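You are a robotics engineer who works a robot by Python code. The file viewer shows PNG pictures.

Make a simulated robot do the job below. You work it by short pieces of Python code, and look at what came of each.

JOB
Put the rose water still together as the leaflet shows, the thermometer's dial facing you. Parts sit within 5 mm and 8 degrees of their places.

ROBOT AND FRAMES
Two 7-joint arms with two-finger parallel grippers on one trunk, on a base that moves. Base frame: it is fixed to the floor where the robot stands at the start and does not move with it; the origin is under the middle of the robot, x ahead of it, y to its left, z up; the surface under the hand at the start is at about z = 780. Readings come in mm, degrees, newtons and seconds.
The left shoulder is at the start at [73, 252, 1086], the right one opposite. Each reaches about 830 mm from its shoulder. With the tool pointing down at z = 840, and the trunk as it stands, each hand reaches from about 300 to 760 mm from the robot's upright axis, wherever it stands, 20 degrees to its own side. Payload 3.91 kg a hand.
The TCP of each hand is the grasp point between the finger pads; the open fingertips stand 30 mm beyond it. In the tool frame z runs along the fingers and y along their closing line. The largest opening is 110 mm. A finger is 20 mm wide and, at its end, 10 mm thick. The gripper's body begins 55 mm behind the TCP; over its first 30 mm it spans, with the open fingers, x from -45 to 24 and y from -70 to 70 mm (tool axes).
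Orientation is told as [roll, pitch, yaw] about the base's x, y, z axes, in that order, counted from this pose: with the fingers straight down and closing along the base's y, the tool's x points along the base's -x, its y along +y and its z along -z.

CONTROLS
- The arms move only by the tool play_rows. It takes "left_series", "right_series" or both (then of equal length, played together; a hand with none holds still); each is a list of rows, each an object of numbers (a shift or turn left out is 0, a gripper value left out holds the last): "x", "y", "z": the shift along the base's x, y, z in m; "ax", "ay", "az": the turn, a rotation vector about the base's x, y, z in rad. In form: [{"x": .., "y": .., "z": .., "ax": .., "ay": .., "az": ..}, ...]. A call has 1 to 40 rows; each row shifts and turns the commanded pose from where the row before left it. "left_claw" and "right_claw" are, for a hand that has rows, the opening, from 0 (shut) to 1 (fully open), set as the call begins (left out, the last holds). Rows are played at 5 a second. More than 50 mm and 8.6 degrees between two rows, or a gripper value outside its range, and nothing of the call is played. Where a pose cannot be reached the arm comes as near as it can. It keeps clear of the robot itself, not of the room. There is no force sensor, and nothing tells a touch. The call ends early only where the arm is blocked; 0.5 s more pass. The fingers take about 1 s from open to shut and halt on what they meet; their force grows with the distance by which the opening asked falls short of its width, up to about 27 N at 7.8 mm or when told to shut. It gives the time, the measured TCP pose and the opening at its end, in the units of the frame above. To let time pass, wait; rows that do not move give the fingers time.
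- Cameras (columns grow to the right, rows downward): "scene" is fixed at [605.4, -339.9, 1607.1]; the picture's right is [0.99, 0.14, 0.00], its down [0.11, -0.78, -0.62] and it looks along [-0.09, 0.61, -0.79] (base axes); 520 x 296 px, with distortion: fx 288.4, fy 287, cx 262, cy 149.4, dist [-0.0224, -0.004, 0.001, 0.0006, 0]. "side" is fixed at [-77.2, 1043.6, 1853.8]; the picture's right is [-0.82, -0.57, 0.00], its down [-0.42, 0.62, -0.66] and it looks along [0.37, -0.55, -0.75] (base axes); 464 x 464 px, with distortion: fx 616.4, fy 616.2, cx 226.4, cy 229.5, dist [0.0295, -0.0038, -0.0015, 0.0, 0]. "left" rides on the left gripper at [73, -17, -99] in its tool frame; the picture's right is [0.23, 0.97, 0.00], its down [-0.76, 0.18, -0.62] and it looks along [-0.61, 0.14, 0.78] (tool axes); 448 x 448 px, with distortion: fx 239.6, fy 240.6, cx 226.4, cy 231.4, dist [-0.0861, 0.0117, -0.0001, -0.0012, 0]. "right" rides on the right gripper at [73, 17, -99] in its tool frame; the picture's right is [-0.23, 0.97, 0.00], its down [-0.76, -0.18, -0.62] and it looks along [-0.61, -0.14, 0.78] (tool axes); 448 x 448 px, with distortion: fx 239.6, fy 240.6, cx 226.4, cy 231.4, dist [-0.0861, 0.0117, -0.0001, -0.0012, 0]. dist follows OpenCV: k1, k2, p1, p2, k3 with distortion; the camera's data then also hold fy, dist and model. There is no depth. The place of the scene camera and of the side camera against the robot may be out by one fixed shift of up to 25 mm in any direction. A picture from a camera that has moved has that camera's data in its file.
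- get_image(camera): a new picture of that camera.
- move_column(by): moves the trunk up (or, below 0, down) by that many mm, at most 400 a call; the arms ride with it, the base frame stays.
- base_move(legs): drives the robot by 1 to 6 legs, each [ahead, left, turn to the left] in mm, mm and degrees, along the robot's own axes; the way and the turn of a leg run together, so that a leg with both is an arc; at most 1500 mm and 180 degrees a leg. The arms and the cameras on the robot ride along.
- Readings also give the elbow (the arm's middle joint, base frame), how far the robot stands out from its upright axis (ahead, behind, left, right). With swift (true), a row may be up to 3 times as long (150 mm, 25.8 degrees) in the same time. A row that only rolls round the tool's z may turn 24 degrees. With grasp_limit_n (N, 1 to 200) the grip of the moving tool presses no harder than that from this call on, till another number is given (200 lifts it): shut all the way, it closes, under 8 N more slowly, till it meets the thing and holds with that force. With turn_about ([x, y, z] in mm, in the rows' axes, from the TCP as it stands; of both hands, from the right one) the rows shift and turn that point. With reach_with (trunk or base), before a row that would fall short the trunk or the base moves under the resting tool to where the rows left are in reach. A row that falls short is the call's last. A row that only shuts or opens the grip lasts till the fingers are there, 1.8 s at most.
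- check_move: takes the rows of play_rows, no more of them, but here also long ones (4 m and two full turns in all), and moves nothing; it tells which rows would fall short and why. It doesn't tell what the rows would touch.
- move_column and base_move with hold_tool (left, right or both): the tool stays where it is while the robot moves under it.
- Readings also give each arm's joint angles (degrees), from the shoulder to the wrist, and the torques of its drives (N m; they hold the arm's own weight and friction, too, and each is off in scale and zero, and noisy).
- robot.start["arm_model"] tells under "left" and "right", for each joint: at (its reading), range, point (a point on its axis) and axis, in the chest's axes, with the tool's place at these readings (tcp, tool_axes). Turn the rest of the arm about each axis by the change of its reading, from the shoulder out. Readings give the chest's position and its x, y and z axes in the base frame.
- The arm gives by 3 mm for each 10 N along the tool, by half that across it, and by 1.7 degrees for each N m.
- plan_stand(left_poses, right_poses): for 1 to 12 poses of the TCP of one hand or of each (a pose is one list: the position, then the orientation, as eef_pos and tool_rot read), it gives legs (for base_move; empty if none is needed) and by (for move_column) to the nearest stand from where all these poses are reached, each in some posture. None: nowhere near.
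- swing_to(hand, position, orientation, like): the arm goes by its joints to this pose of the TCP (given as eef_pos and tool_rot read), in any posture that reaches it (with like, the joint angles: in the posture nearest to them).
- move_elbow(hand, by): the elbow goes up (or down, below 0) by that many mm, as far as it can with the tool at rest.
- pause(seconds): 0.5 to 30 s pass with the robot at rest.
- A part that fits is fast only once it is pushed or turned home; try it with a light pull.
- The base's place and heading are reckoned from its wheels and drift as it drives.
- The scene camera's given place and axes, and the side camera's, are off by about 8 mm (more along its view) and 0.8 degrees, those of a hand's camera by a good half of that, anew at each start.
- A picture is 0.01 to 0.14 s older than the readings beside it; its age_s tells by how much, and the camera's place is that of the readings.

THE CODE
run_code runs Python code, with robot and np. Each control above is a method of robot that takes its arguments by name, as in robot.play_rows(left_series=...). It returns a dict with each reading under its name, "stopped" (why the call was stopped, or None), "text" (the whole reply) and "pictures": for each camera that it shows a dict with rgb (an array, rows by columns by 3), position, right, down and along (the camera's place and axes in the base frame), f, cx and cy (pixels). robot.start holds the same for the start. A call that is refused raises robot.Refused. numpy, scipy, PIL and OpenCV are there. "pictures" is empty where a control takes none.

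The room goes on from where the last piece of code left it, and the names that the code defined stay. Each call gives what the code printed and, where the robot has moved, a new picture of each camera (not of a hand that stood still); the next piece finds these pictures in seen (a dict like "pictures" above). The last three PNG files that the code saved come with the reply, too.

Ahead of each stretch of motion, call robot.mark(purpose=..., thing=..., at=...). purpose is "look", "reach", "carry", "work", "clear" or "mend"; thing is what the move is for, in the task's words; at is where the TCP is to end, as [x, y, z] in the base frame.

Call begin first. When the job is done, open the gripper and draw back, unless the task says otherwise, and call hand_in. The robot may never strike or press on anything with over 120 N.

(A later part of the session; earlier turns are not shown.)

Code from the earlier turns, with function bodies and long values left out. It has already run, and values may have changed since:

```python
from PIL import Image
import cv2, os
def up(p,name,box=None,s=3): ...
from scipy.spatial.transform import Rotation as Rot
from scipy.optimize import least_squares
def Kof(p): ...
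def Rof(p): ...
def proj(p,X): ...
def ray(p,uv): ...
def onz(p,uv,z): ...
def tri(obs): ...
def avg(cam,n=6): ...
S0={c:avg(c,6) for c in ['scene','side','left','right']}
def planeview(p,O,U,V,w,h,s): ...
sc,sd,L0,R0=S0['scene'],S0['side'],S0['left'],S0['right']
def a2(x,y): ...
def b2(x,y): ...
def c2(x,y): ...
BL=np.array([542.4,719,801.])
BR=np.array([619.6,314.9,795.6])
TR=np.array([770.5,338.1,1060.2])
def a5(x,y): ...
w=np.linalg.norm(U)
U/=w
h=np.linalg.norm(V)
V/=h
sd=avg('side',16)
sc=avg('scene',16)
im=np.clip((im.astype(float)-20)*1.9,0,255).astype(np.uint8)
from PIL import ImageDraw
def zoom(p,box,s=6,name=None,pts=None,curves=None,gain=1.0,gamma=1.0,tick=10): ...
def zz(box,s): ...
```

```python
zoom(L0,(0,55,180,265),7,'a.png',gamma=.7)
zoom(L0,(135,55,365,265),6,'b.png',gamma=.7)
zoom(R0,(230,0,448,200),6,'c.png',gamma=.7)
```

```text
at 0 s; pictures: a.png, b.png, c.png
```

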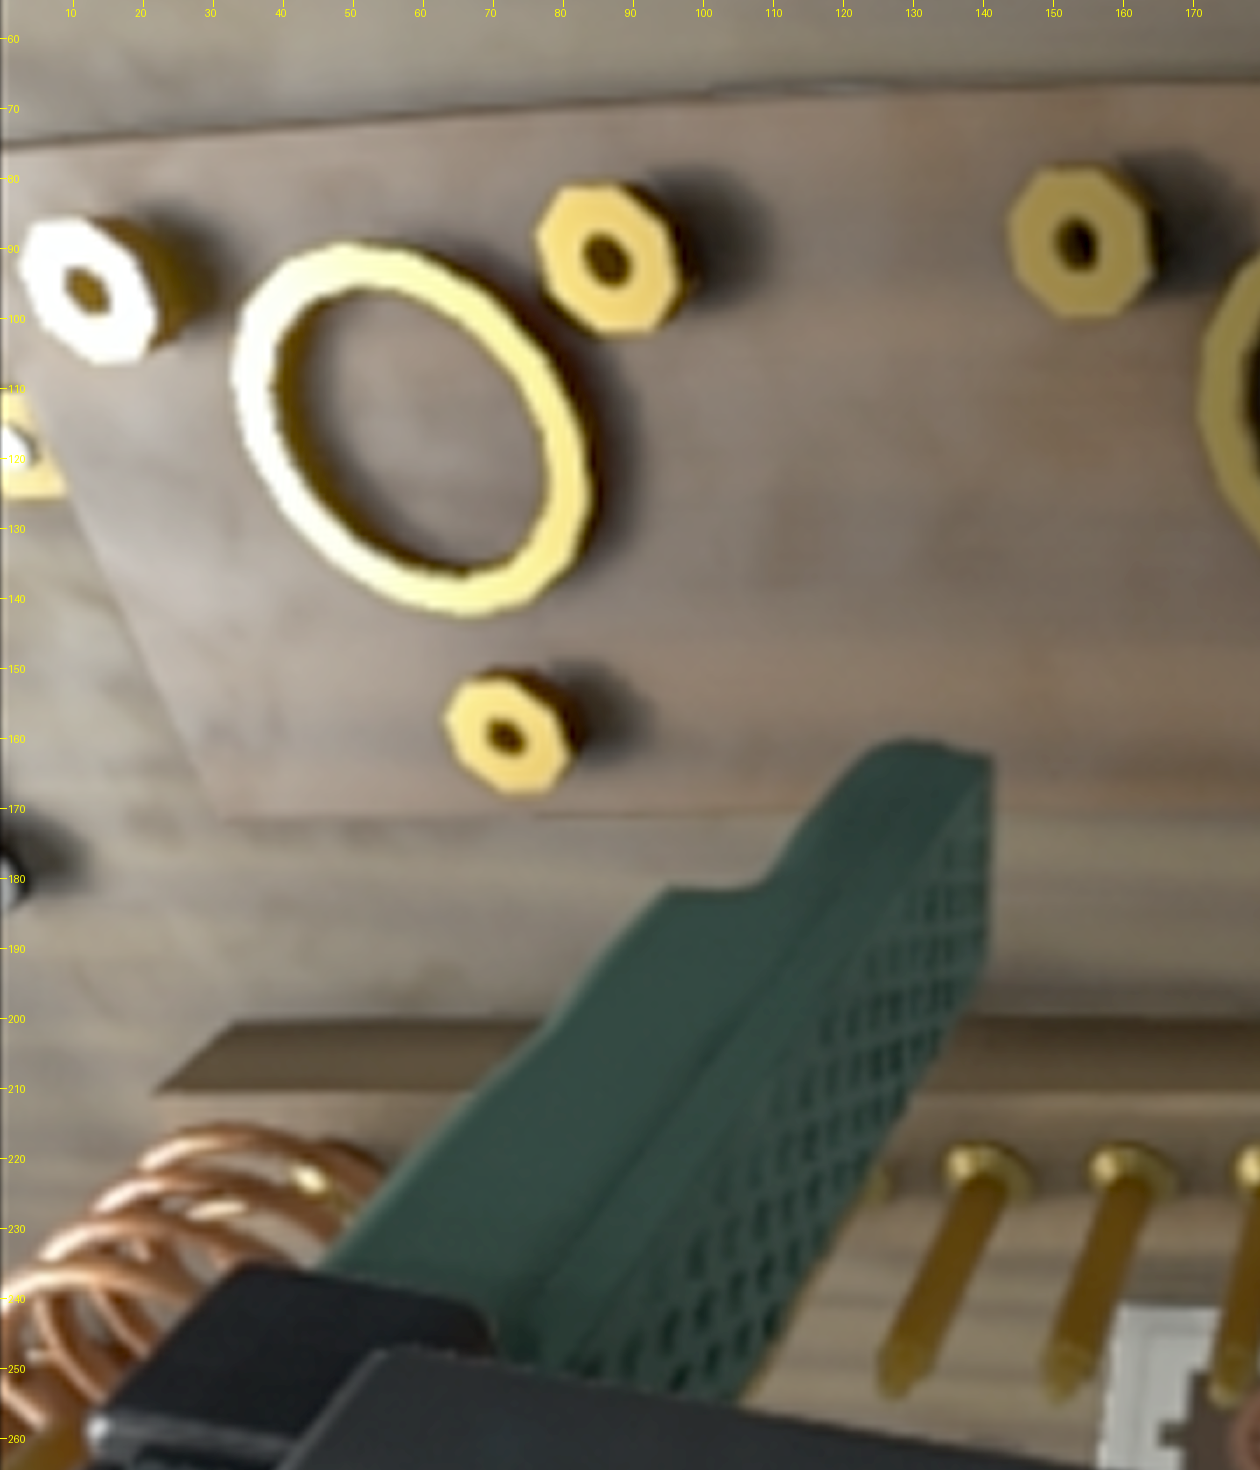

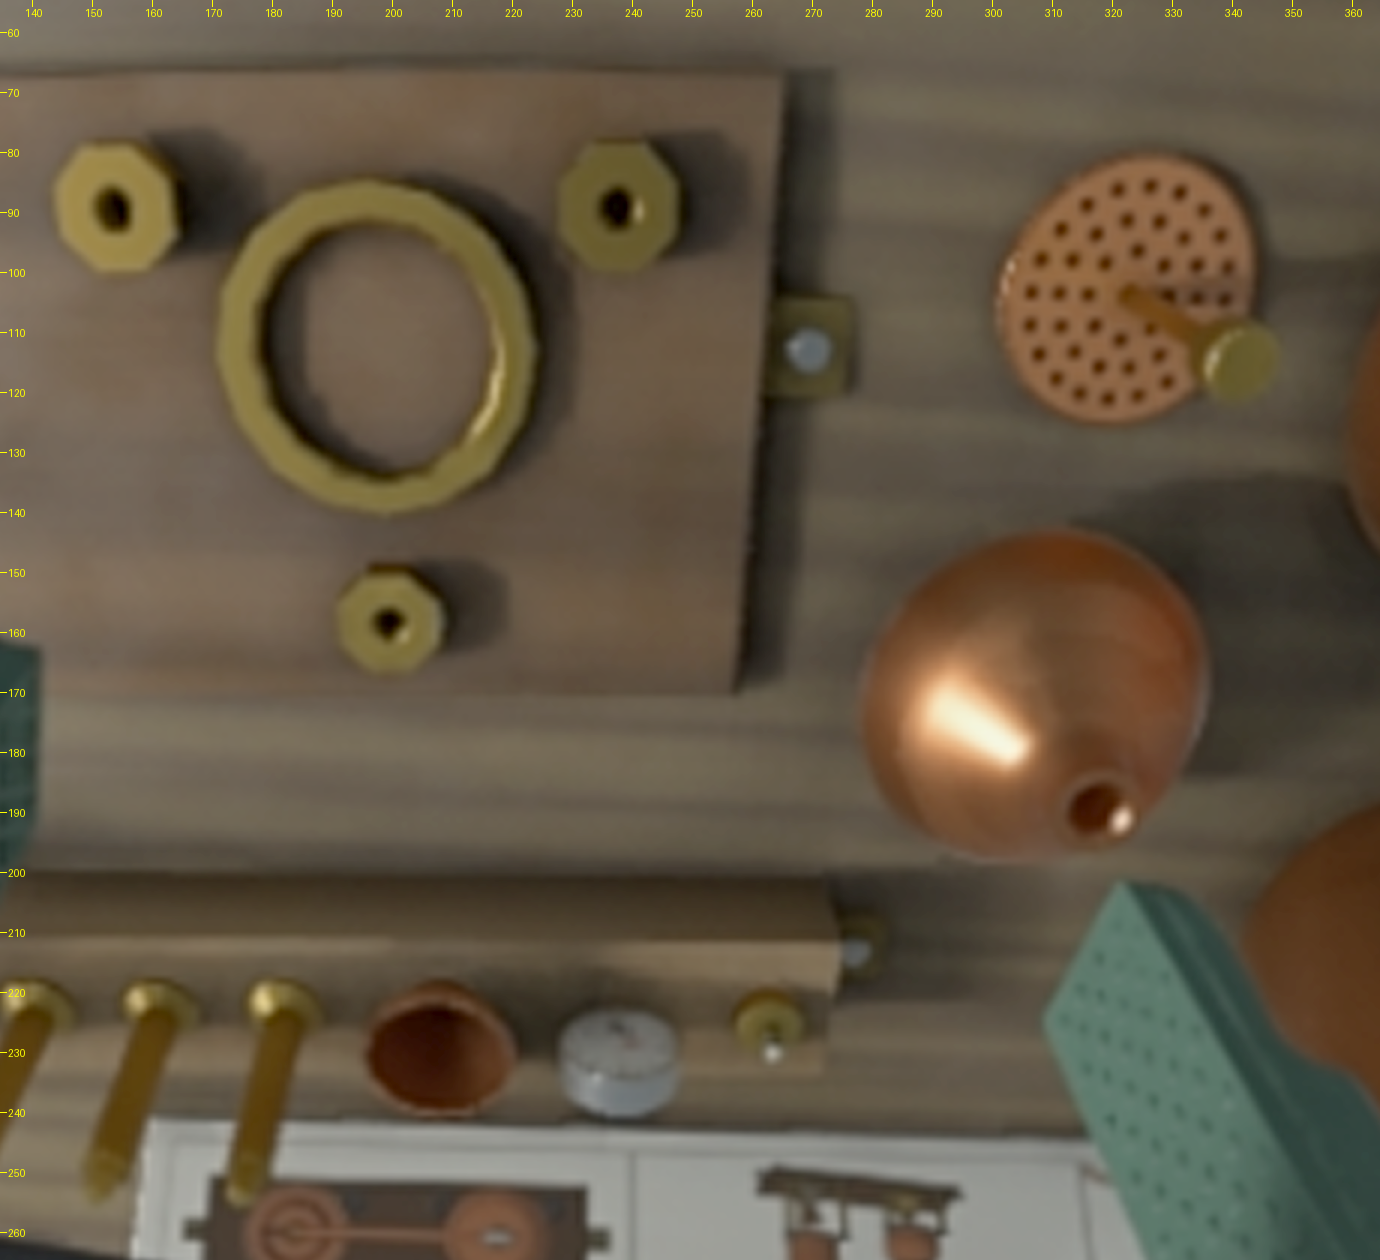

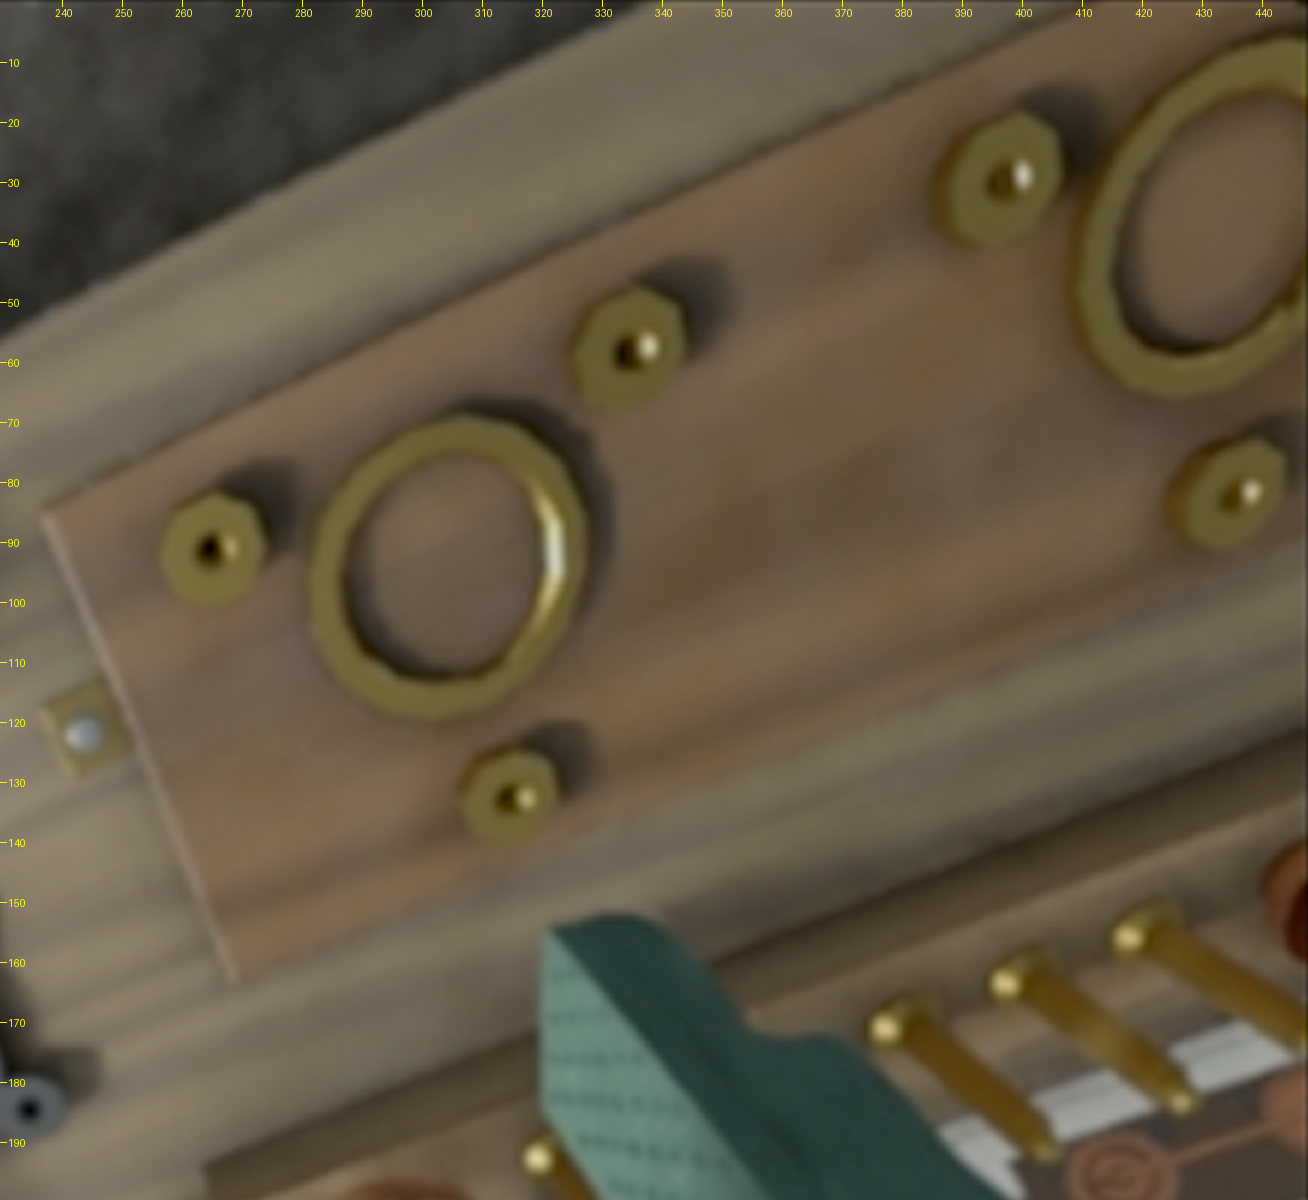

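```python
zoom(R0,(105,80,335,275),6,'a.png',gamma=.7)
zoom(sd,(120,65,360,200),6,'b.png',gamma=.7)
zoom(sd,(55,275,245,420),7,'c.png',gamma=.7)
```

```text
at 0 s; pictures: a.png, b.png, c.png
```

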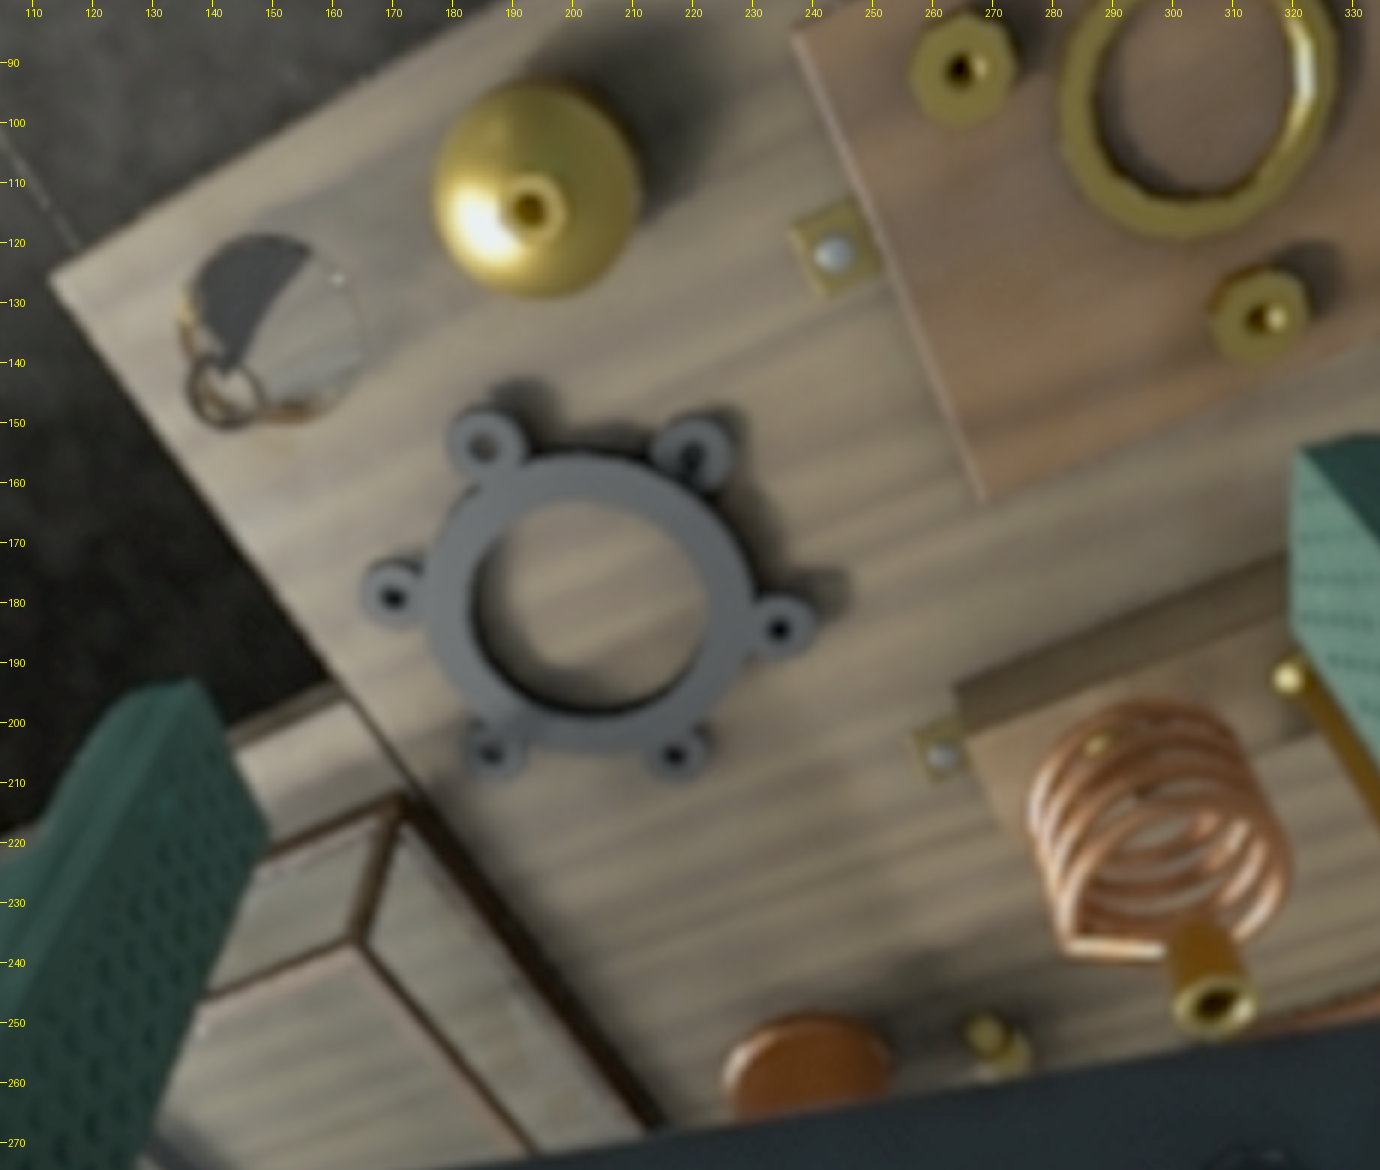

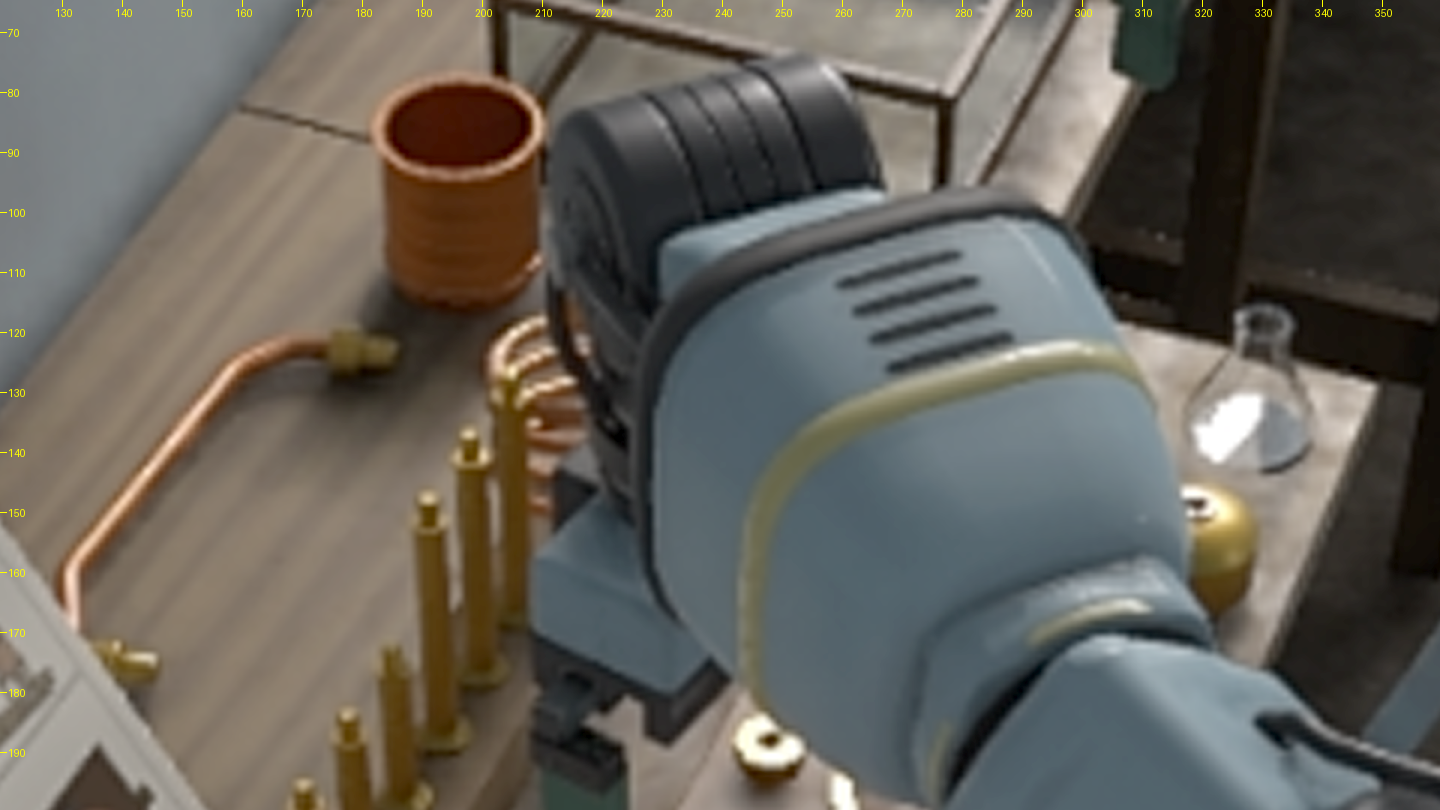

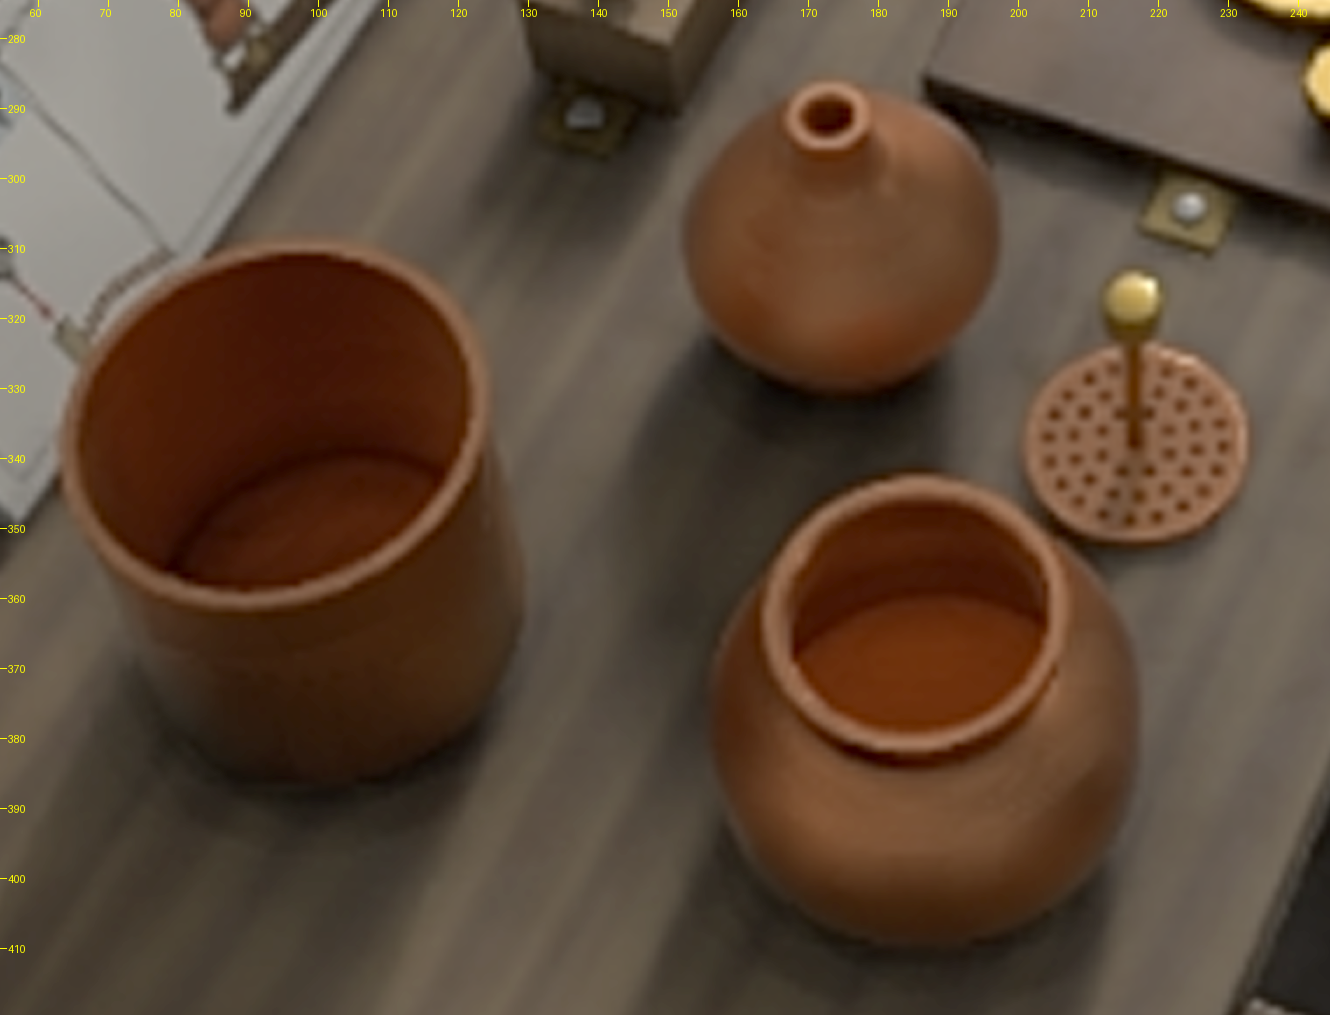

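```python
VIEWS={}  # name -> (camname, picture dict)
OBS=[]    # (view, point, uv, sigma)
VIEWS['sc0']=('scene',sc);VIEWS['sd0']=('side',sd);VIEWS['L0']=('left',L0);VIEWS['R0']=('right',R0)
def add(view,box,s,d,sig=.4):
    f=zz(box,s)
    for k,v in d.items(): OBS.append((view,k,f(v[0],v[1]),v[2] if len(v)>2 else sig))
add('sc0',(185,40),8,dict(sLl=(238,625),sLb=(445,701),sLr=(229,801),cL=(305,716),sieveK=(271,367),sieveC=(287,477),headT=(460,349),potT=(299,211,.6),buckT=(613,148),kFL=(616,484),lfBR=(866,870,.7),lfTR=(1336,414,.7),lfBL=(781,300,.8),scL=(313,575),funT=(687,612,.6)))
add('sc0',(185,145),8,dict(sRl=(221,131),sRb=(455,226),sRr=(209,358),cR=(296,247),bFR=(144,459),bBR=(522,442),scR=(293,491),rkR=(762,550),kFR=(695,479),kBR=(826,473),burT=(124,619),flaT=(96,863),
    e1=(390,644),e2=(565,627),e3=(666,778),e4=(581,939),e5=(391,958),e6=(294,793),coilT=(768,177),colT=(1183,722)))
add('sd0',(120,180),8,dict(sLb=(758,581),sLl=(1027,852),sLr=(1173,533),cL=(986,662),sRb=(1026,67),sRl=(1283,291),bBL=(537,846),bFL=(1075,1017),scL=(840,996),rkL=(148,889),kFL=(246,812),kBL=(71,757),headT=(427,891),sieveK=(774,1098),funT=(348,401),wickT=(183,673),l1=(405,127),l2=(463,35),lfBR=(299,192,.7)))
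add('sd0',(55,275),7,dict(sieveC=(1136,441),potT=(916,611),buckT=(274,422,.6)))
add('sd0',(120,65),6,dict(colT=(458,126),flaT=(1265,321),burT=(1195,503),l3=(392,651),l4=(428,498),l5=(469,434),l6=(510,372)))
OBS.append(('sd0','lfTR',a5(407,42),.7));OBS.append(('sd0','lfBL',a5(288,1302),.7))
add('L0',(0,55),7,dict(sRr=(87,291),sRl=(608,259),sRb=(507,737),cR=(412,431,.8),bBR=(220,821,.8),kFR=(154,1094),l3=(892,1388),l2=(1060,1390),l1=(1226,1393)))
add('L0',(135,55),6,dict(sLr=(114,208),sLl=(619,207),sLb=(390,622),cL=(377,351,.6),bFL=(785,74),bBL=(737,692),scL=(809,350),rkL=(855,951),kFL=(840,942),kBL=(822,1073,.7),sieveC=(1128,292),sieveK=(1243,362),headT=(1100,810),funT=(441,1057),wickT=(773,1053)))
add('R0',(230,0),6,dict(sRr=(213,549),sRl=(631,349),sRb=(513,798),cR=(449,567,.6),sLr=(1005,179),sLb=(1235,494),bFR=(48,512),bBR=(237,978),scR=(85,734),l3=(1046,1148),l2=(1183,1102)))
add('R0',(105,80),6,dict(burT=(530,211),flaT=(224,391),e6=(484,449),e1=(692,457),e2=(779,629),e3=(675,755),e4=(492,753),e5=(394,596),rkR=(941,755),kFR=(966,738),coilT=(1214,1004)))
CORR={c:np.zeros(6) for c in ['scene','side','left','right']}
PTS={}
def corrected(cam,p,c=None):
    c=CORR[cam] if c is None else c
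    R=Rof(p); q=dict(p)
    q['position']=p['position']+R.T@c[:3]
    R2=Rot.from_rotvec(np.radians(c[3:])).as_matrix().T@R
    q['right'],q['down'],q['along']=R2
    return q
def V(name): cam,p=VIEWS[name]; return corrected(cam,p)
def toolR(rot):
    return Rot.from_euler('xyz',rot,degrees=True).as_matrix()@np.diag([-1.,1,-1])
for h,p in (('left',L0),('right',R0)):
    T=toolR(robot.start[h+'_tool_rot']);t=np.array(robot.start[h+'_eef_pos'])
    print(h,T.T@(p['position']-t), (Rof(p)@T).round(4).tolist())
    for y in(-55,55):
        print([proj(p,t+T@np.array([x,y,30]))[0] for x in (10,-10)])
LEVEL=[['sLl','sLb','sLr','sRl','sRb','sRr'],['cL','cR'],['bFL','bBL','bFR','bBR'],['scL','scR','rkL','rkR'],['kFL','kBL','kFR','kBR'],['l1','l2','l3'],['l4','l5','l6']]
def BA(extra=None,verbose=True):
    cams=list(CORR)
    from collections import Counter
    cnt=Counter(o[1] for o in OBS)
    names=[n for n in cnt if cnt[n]>=2]
    for n in names:
        if n not in PTS: PTS[n]=tri([(V(o[0]),o[2]) for o in OBS if o[1]==n])[0]
    idx={n:i for i,n in enumerate(names)}
    byv={}
    for o in OBS:
        if o[1] in idx: byv.setdefault(o[0],[]).append(o)
    x0=np.concatenate([CORR[c] for c in cams]+[PTS[n] for n in names])
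    sig={'scene':[17]*3+[.6]*3,'side':[17]*3+[.6]*3,'left':[3]*3+[.35]*3,'right':[3]*3+[.35]*3}
    def res(x,det=False):
        C={c:x[6*i:6*i+6] for i,c in enumerate(cams)};X=x[24:].reshape(-1,3);r=[];D=[]
        for v,os_ in byv.items():
            cam,p=VIEWS[v];q=corrected(cam,p,C[cam])
            e=proj(q,X[[idx[o[1]] for o in os_]])-np.array([o[2] for o in os_])
            r.append((e/np.array([o[3] for o in os_])[:,None]).ravel())
            if det: D+=[(v,o[1],ee) for o,ee in zip(os_,e)]
        for c in cams: r.append(C[c]/sig[c])
        for g in LEVEL:
            z=np.array([X[idx[n],2] for n in g if n in idx]); r.append((z-z.mean())/.15)
        if extra: r.append(extra(C,{n:X[idx[n]] for n in names}))
        return D if det else np.concatenate(r)
    s=least_squares(res,x0,loss='soft_l1',f_scale=1.5,x_scale='jac')
    for i,c in enumerate(cams): CORR[c]=s.x[6*i:6*i+6]
    for n in names: PTS[n]=s.x[24+3*idx[n]:27+3*idx[n]]
    cov=np.linalg.inv(s.jac.T@s.jac);sdv=np.sqrt(np.diag(cov))
    if verbose:
        for i,c in enumerate(cams): print(c,np.array2string(CORR[c],precision=2),np.array2string(sdv[6*i:6*i+6],precision=2))
        D=res(s.x,True); print('rms',np.sqrt(np.mean([d[2]**2 for d in D])))
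        print([(v,n,e.round(1).tolist()) for v,n,e in D if np.abs(e).max()>.9])
        for n in names: print(n,PTS[n],sdv[24+3*idx[n]:27+3*idx[n]])
BA()
```

```text
left [ 74.1 -15.1 -98. ] [[0.2278, 0.9737, -0.0011], [-0.7615, 0.1775, -0.6234], [-0.6068, 0.1428, 0.7819]]
[array([131.8, 163.9]), array([131.9, 194.1])]
[array([311.3, 201.7]), array([298.5, 226.4])]
right [ 72.7  17.8 -99.4] [[-0.2273, 0.9738, 0.0001], [-0.7626, -0.1779, -0.6219], [-0.6056, -0.1415, 0.7831]]
[array([136.8, 200.1]), array([149.9, 224.8])]
[array([314.8, 162.3]), array([315.2, 192.5])]
code7:59: RuntimeWarning: Mean of empty slice.
  z=np.array([X[idx[n],2] for n in g if n in idx]); r.append((z-z.mean())/.15)
numpy/_core/_methods.py:144: RuntimeWarning: invalid value encountered in scalar divide
  ret = ret.dtype.type(ret / rcount)
scene [-7.75 11.33 -1.21  0.21 -0.2  -0.58] [6.48 4.71 7.35 0.21 0.32 0.28]
side [ 9.03 20.02 -2.51 -0.41 -0.07  0.26] [ 5.96  6.63 10.65  0.25  0.25  0.23]
left [-0.63 -0.98 -0.16  0.14 -0.19  0.08] [2.67 2.54 2.26 0.25 0.2  0.19]
right [ 1.23  1.49 -0.04 -0.41 -0.09  0.01] [2.76 2.62 2.24 0.29 0.24 0.21]
rms 0.1329230270212391
[]
sLl [295.1 408.5 798.2] [2.7 2.9 4.6]
sLb [404.5 373.9 798.2] [3.1 2.8 4.6]
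sLr [320.2 296.4 798.2] [2.7 2.5 4.6]
cL [339.9 359.3 792.6] [2.8 2.8 4.8]
sieveK [284.6 536.7 853.8] [2.8 3.8 4.3]
sieveC [284.6 537.  779.4] [2.9 3.8 4.9]
headT [380.9 544.1 870.7] [3.  3.9 4.2]
potT [272.  650.3 865.4] [3.2 4.8 4.8]
buckT [433.  706.8 884.3] [3.7 5.3 4.5]
kFL [463.9 519.8 812.7] [3.5 3.8 4.6]
lfBR [610.9 317.2 779.8] [4.6 3.4 5.4]
lfTR [ 759.7  348.4 1042.1] [5.7 3.8 3.7]
lfBL [527.9 733.4 776.9] [4.8 5.7 6.2]
scL [316.9 463.8 781. ] [2.8 3.3 4.8]
funT [513.5 410.6 837.9] [3.7 3.1 4.6]
sRl [341.2 202.9 798.2] [2.8 2.4 4.6]
sRb [450.8 168.8 798.2] [3.3 2.6 4.6]
sRr [366.3  91.  798.2] [2.9 2.8 4.6]
cR [385.2 154.1 792.6] [3.  2.6 4.8]
bFR [349.3  49.5 786.4] [2.9 3.  4.8]
bBR [495.   81.8 786.3] [3.6 3.  4.8]
scR [410.3  48.1 781. ] [3.1 3.1 4.8]
rkR [593.8  52.9 781. ] [4.4 3.3 4.8]
kFR [567.   62.  812.7] [4.1 3.2 4.6]
burT [370.8 -29.9 817.6] [3.  3.6 4.7]
flaT [ 391.3 -122.9  839.6] [3.2 4.3 4.5]
e1 [461.4  -8.7 782.4] [3.5 3.5 5.2]
e2 [525.5   6.  787.5] [3.9 3.5 5.1]
e3 [570.9 -42.9 780.9] [4.3 3.9 5.1]
e4 [ 550.4 -106.3  788. ] [4.2 4.3 5. ]
e5 [ 486.1 -120.9  780.6] [3.8 4.4 5.1]
e6 [441.1 -71.7 788.4] [3.5 4.  5.1]
coilT [580.9 112.  944.5] [4.3 2.8 3.9]
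colT [741.9 -25.2 856.3] [5.5 4.  4.6]
bBL [407.1 472.3 786.4] [3.2 3.4 4.8]
bFL [261.1 438.6 786.4] [2.8 3.1 4.8]
rkL [485.8 537.8 781. ] [3.7 3.9 4.8]
kBL [512.3 531.6 812.7] [3.8 3.9 4.6]
wickT [493.2 505.6 834. ] [3.6 3.7 4.6]
l1 [525.5 362.7 894.8] [3.6 2.8 3.9]
l2 [534.  326.  894.8] [3.6 2.7 3.9]
l3 [541.4 288.8 894.8] [3.6 2.6 3.9]
at 0 s; pictures: none, as the robot has not moved
```

```python
for i in range(2):
    r=robot.get_image(camera='left'); print(r['text']); print(r.keys()); print({a:(b.tolist() if hasattr(b,'tolist') else b) for a,b in r['pictures']['left'].items() if a!='rgb'})
def mosaic(ims,name,cols=2):
    w=max(i.width for i in ims);h=max(i.height for i in ims);rows=(len(ims)+cols-1)//cols
    M=Image.new('RGB',(w*cols,h*rows))
    for k,i in enumerate(ims): M.paste(i,((k%cols)*w,(k//cols)*h))
    M.save(name)
mosaic([zoom(L0,(90,145,160,215),9,gamma=.6),zoom(L0,(295,185,365,255),9,gamma=.6),zoom(R0,(95,180,165,250),9,gamma=.6),zoom(R0,(305,140,375,210),9,gamma=.6)],'a.png')
```

```text
taken
dict_keys(['stopped', 'text', 'taken', 'pictures'])
{'position': [254.5, 384.0, 1166.1], 'right': [-0.2295, 0.9733, 0.0007], 'down': [0.7601, 0.1788, 0.6248], 'along': [0.608, 0.1439, -0.7809], 'f': 239.6, 'cx': 226.4, 'cy': 231.4, 'fy': 240.6, 'dist': [-0.0861, 0.0117, -0.0001, -0.0012, 0.0], 'model': 'radial', 'age_s': 0.036}
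taken
dict_keys(['stopped', 'text', 'taken', 'pictures'])
{'position': [254.5, 384.0, 1166.1], 'right': [-0.2295, 0.9733, 0.0007], 'down': [0.7601, 0.1788, 0.6248], 'along': [0.608, 0.1439, -0.7809], 'f': 239.6, 'cx': 226.4, 'cy': 231.4, 'fy': 240.6, 'dist': [-0.0861, 0.0117, -0.0001, -0.0012, 0.0], 'model': 'radial', 'age_s': 0.036}
at 0 s; pictures: a.png
```

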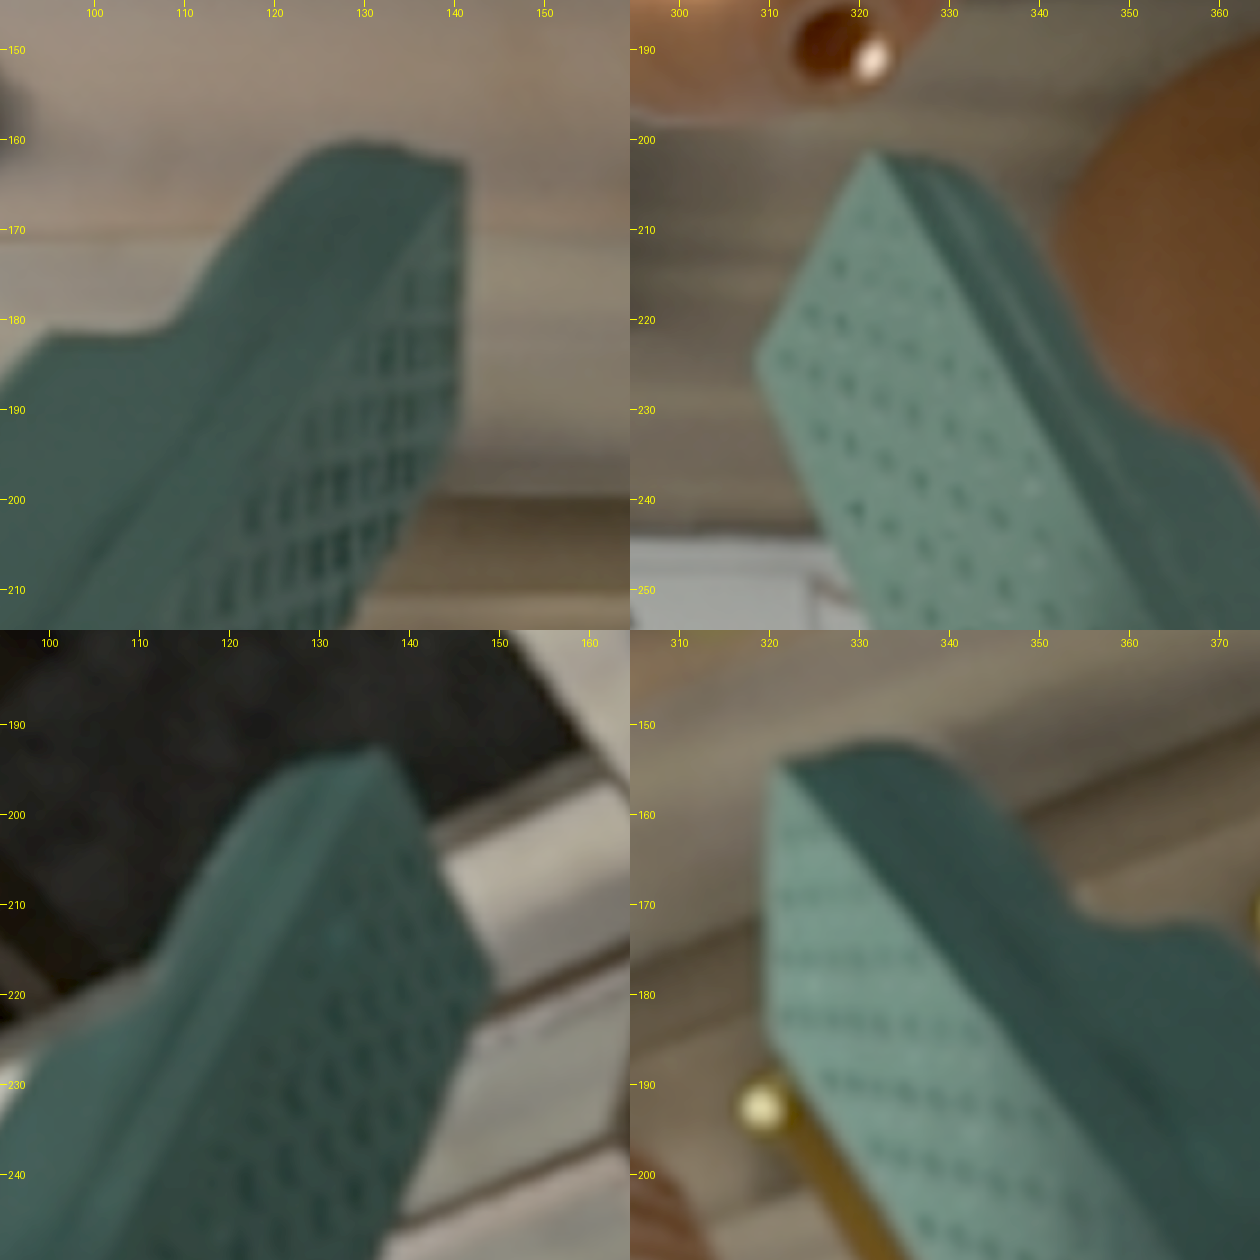

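```python
def mountpic(h):
    s=-1 if h=='left' else 1
    pos=np.array([73,17*s,-99.]); al=np.array([-.6062,-.1417*s,.7826]); rt=np.array([-.2276*s,.9738,0]); dn=np.cross(al,rt)
    q={k:v for k,v in L0.items() if k!='rgb'}; q.update(position=pos,right=rt,down=dn,along=al); return q
MNT={h:mountpic(h) for h in('left','right')}
fl=[zz((90,145),9),zz((295,185),9),zz((95,180),9),zz((305,140),9)]
FING=[('left',(10,-55,30),fl[0](469,161)),('left',(-10,-55,30),fl[0](459,438)),('left',(10,55,30),fl[1](873-630,146)),('left',(-10,55,30),fl[1](752-630,362)),
 ('right',(10,-55,30),fl[2](383,744-630)),('right',(-10,-55,30),fl[2](497,975-630)),('right',(10,55,30),fl[3](776-630,759-630)),('right',(-10,55,30),fl[3](766-630,1027-630))]
def extra(C,X):
    return np.concatenate([(proj(corrected(h,MNT[h],C[h]),P_)[0]-np.array(uv))/.6 for h,P_,uv in FING])
LEVEL=LEVEL[:-1]
for h in('left','right'):
    f=lambda c:np.concatenate([(proj(corrected(h,MNT[h],c),P_)[0]-np.array(uv))/.5 for hh,P_,uv in FING if hh==h]+[c/np.array([3,3,3,.35,.35,.35])])
    s=least_squares(f,np.zeros(6));print(h,s.x.round(2).tolist(),(s.fun[:8]*.5).round(2).tolist())
BA(extra)
print(extra(CORR,None)*.6)
```

```text
left [-3.57, -0.51, 1.61, -0.06, -0.11, 0.18] [-0.22, 0.0, 0.33, -0.18, -0.1, -0.35, -0.06, 0.56]
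right [-1.18, 3.77, 3.59, -0.28, 0.18, -0.12] [-0.16, -0.09, 0.44, 0.08, -0.61, -0.79, 0.41, 0.94]
scene [-5.25 14.49 -2.19  0.24 -0.18 -0.66] [5.61 3.55 3.65 0.2  0.31 0.24]
side [ 9.53 18.25 -0.73 -0.42 -0.15  0.26] [4.91 5.61 5.49 0.24 0.22 0.18]
left [-3.45 -0.23  1.74  0.07 -0.13  0.07] [0.51 0.6  0.49 0.22 0.16 0.12]
right [-0.69  3.47  3.39 -0.41  0.   -0.01] [0.55 0.63 0.55 0.22 0.17 0.11]
rms 0.13362743478901734
[]
sLl [297.9 406.6 796.7] [1.  0.9 2. ]
sLb [407.5 372.  796.7] [1.3 0.8 2. ]
sLr [323.1 294.3 796.8] [1.1 0.7 2. ]
cL [342.7 357.4 791.2] [1.2 0.9 2.2]
sieveK [287.2 534.9 852.6] [1.  1.4 2. ]
sieveC [287.3 535.3 778.1] [1.2 1.5 2.3]
headT [383.6 542.4 869.5] [1.2 1.4 1.9]
potT [274.6 648.6 864.1] [1.6 2.1 3. ]
buckT [435.6 705.2 883.3] [2.  2.3 2.6]
kFL [466.8 518.1 811.5] [1.6 1.5 2.1]
lfBR [614.1 315.5 778.7] [2.7 2.1 3.2]
lfTR [ 762.7  346.8 1041.3] [3.1 2.3 2.5]
lfBL [530.7 732.  775.9] [3.1 2.8 4.3]
scL [319.7 462.  779.7] [1.1 1.1 2.1]
funT [516.6 408.8 836.8] [1.9 1.1 2.3]
sRl [344.3 200.7 796.8] [1.1 0.7 1.9]
sRb [454.  166.7 796.8] [1.5 0.8 2. ]
sRr [369.5  88.8 796.8] [1.3 0.9 2. ]
cR [388.4 152.  791.2] [1.4 1.  2.2]
bFR [352.5  47.3 785. ] [1.3 1.  2.2]
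bBR [498.3  79.8 785. ] [1.8 1.  2.2]
scR [413.6  45.9 779.7] [1.5 1.1 2.1]
rkR [597.1  51.1 779.7] [2.3 1.3 2.1]
kFR [570.1  60.1 811.5] [2.  1.1 2.1]
burT [374.2 -32.1 816.1] [1.4 1.3 2.5]
flaT [ 394.7 -125.1  838.1] [1.5 1.7 2.4]
e1 [464.7 -10.8 781. ] [1.8 1.3 2.9]
e2 [528.8   4.1 786.1] [2.1 1.3 2.8]
e3 [574.3 -44.8 779.4] [2.3 1.6 2.8]
e4 [ 553.8 -108.3  786.4] [2.2 1.8 2.6]
e5 [ 489.6 -123.   779.1] [2.  1.8 2.7]
e6 [444.5 -73.8 786.9] [1.8 1.6 2.8]
coilT [584.  110.  943.2] [2.3 1.  2.2]
colT [745.3 -27.1 855.2] [2.8 1.8 2.7]
bBL [410.  470.6 785. ] [1.5 1.2 2.2]
bFL [263.8 436.7 785. ] [1.1 1.  2.2]
rkL [488.8 536.2 779.7] [1.8 1.6 2.1]
kBL [515.2 530.  811.5] [1.9 1.6 2.1]
wickT [496.1 503.9 832.9] [1.8 1.4 2.2]
l1 [528.6 360.8 893.6] [1.7 0.9 1.6]
l2 [537.  324.1 893.6] [1.5 0.8 1.6]
l3 [544.4 286.9 893.6] [1.5 0.8 1.6]
[-0.2 -0.1  0.3 -0.3 -0.  -0.1 -0.   0.8 -0.1  0.1  0.6  0.1 -0.8 -1.   0.3  0.7]
at 0 s; pictures: none, as the robot has not moved
```

```python
def circ(c,r,n=48,z=None):
    a=np.linspace(0,2*np.pi,n,endpoint=False)
    return np.stack([c[0]+r*np.cos(a),c[1]+r*np.sin(a),np.full(n,c[2] if z is None else z)],1)
def around(p,X,rad_mm,size=460,curves=None,pts=None,gamma=.7,gain=1.):
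    X=np.array(X,float);uv=proj(p,X)[0];d=(X-p['position'])@p['along'];r=max(6,int(rad_mm*p['f']/d))
    box=(int(uv[0])-r,int(uv[1])-r,int(uv[0])+r,int(uv[1])+r);s=size/(2*r)
    I=zoom(p,box,s,curves=[proj(p,c) for c in curves] if curves else None,pts=proj(p,pts) if pts is not None else None,gamma=gamma,gain=gain,tick=5 if r<20 else 10 if r<60 else 20)
    return I
def rev(c,prof,n=40): return [circ(c,r,n,z) for r,z in prof]
ZT=773
b=PTS['burT'];f=PTS['flaT']
rc=np.mean([PTS[k] for k in('e2','e4','e6')],0);rc2=np.mean([PTS[k] for k in('e1','e3','e5')],0);print(rc,rc2)
ims=[]
for v in('R0','sc0','sd0'):
    ims.append(around(V(v),b-[0,0,15],50,curves=rev(b,[(10,b[2]),(30,ZT+27),(30,ZT)])))
for v in('R0','sc0','sd0'):
    ims.append(around(V(v),f-[0,0,30],55,curves=rev(f,[(12,f[2]),(30,ZT+5)])))
for v in('R0','sc0'):
    ims.append(around(V(v),rc,85,curves=rev(rc,[(54,rc[2]),(40,rc[2])])))
ims.append(around(V('L0'),PTS['cL'],50,curves=rev(PTS['cL'],[(31,791),(39,791)])))
mosaic(ims,'a.png',3)
ANG=np.degrees(np.arctan2(PTS['cR'][0]-PTS['cL'][0],PTS['cL'][1]-PTS['cR'][1]));print(ANG)
for nm,h,poses in [('burner','left',[[374,-32,815,0,0,0],[343,357,825,0,0,12]]),('flask','right',[[395,-125,850,0,0,0],[388,152,865,0,0,12]]),
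  ('legs','left',[[298,407,880,0,0,12],[323,294,880,0,0,12],[369,89,920,0,0,12],[568,176,940,0,0,12],[496,504,845,0,0,12]]),
  ('ring','left',[[509,-58,810,0,0,0]]),('pot','left',[[275,649,860,0,0,12],[436,705,880,0,0,12],[388,152,1060,0,0,12]]),
  ('col','left',[[745,-27,850,0,0,0]]),('col','right',[[745,-27,850,0,0,0]]),('col tilt','left',[[745,-27,850,0,-35,0]]),('pipe','left',[[720,250,810,0,0,12]]),('top','left',[[343,357,1250,0,0,12]])]:
    try:
        r=robot.plan_stand(**{h+'_poses':poses}); print(nm,h,r['text'])
    except Exception as e: print(nm,e)
```

```text
[509.1 -59.4 786.5] [509.5 -59.5 779.8]
12.521370365409004
burner left legs: []
by: 0.0
flask right legs: []
by: 0.0
legs left legs: [[0.0, -75.0, 0.0]]
by: -100.0
ring left legs: [[0.0, -75.0, 0.0]]
by: 0.0
pot left legs: [[0.0, 75.0, 0.0], [0.0, 0.0, -15.0]]
by: 0.0
col left legs: [[75.0, -75.0, 0.0], [0.0, 0.0, -30.0]]
by: 0.0
col right legs: [[150.0, 150.0, 0.0]]
by: -100.0
col tilt left legs: [[75.0, -75.0, 0.0]]
by: -100.0
pipe left legs: [[150.0, 75.0, 0.0]]
by: 0.0
top left legs: []
by: 0.0
at 0 s; pictures: scene, side, a.png
```

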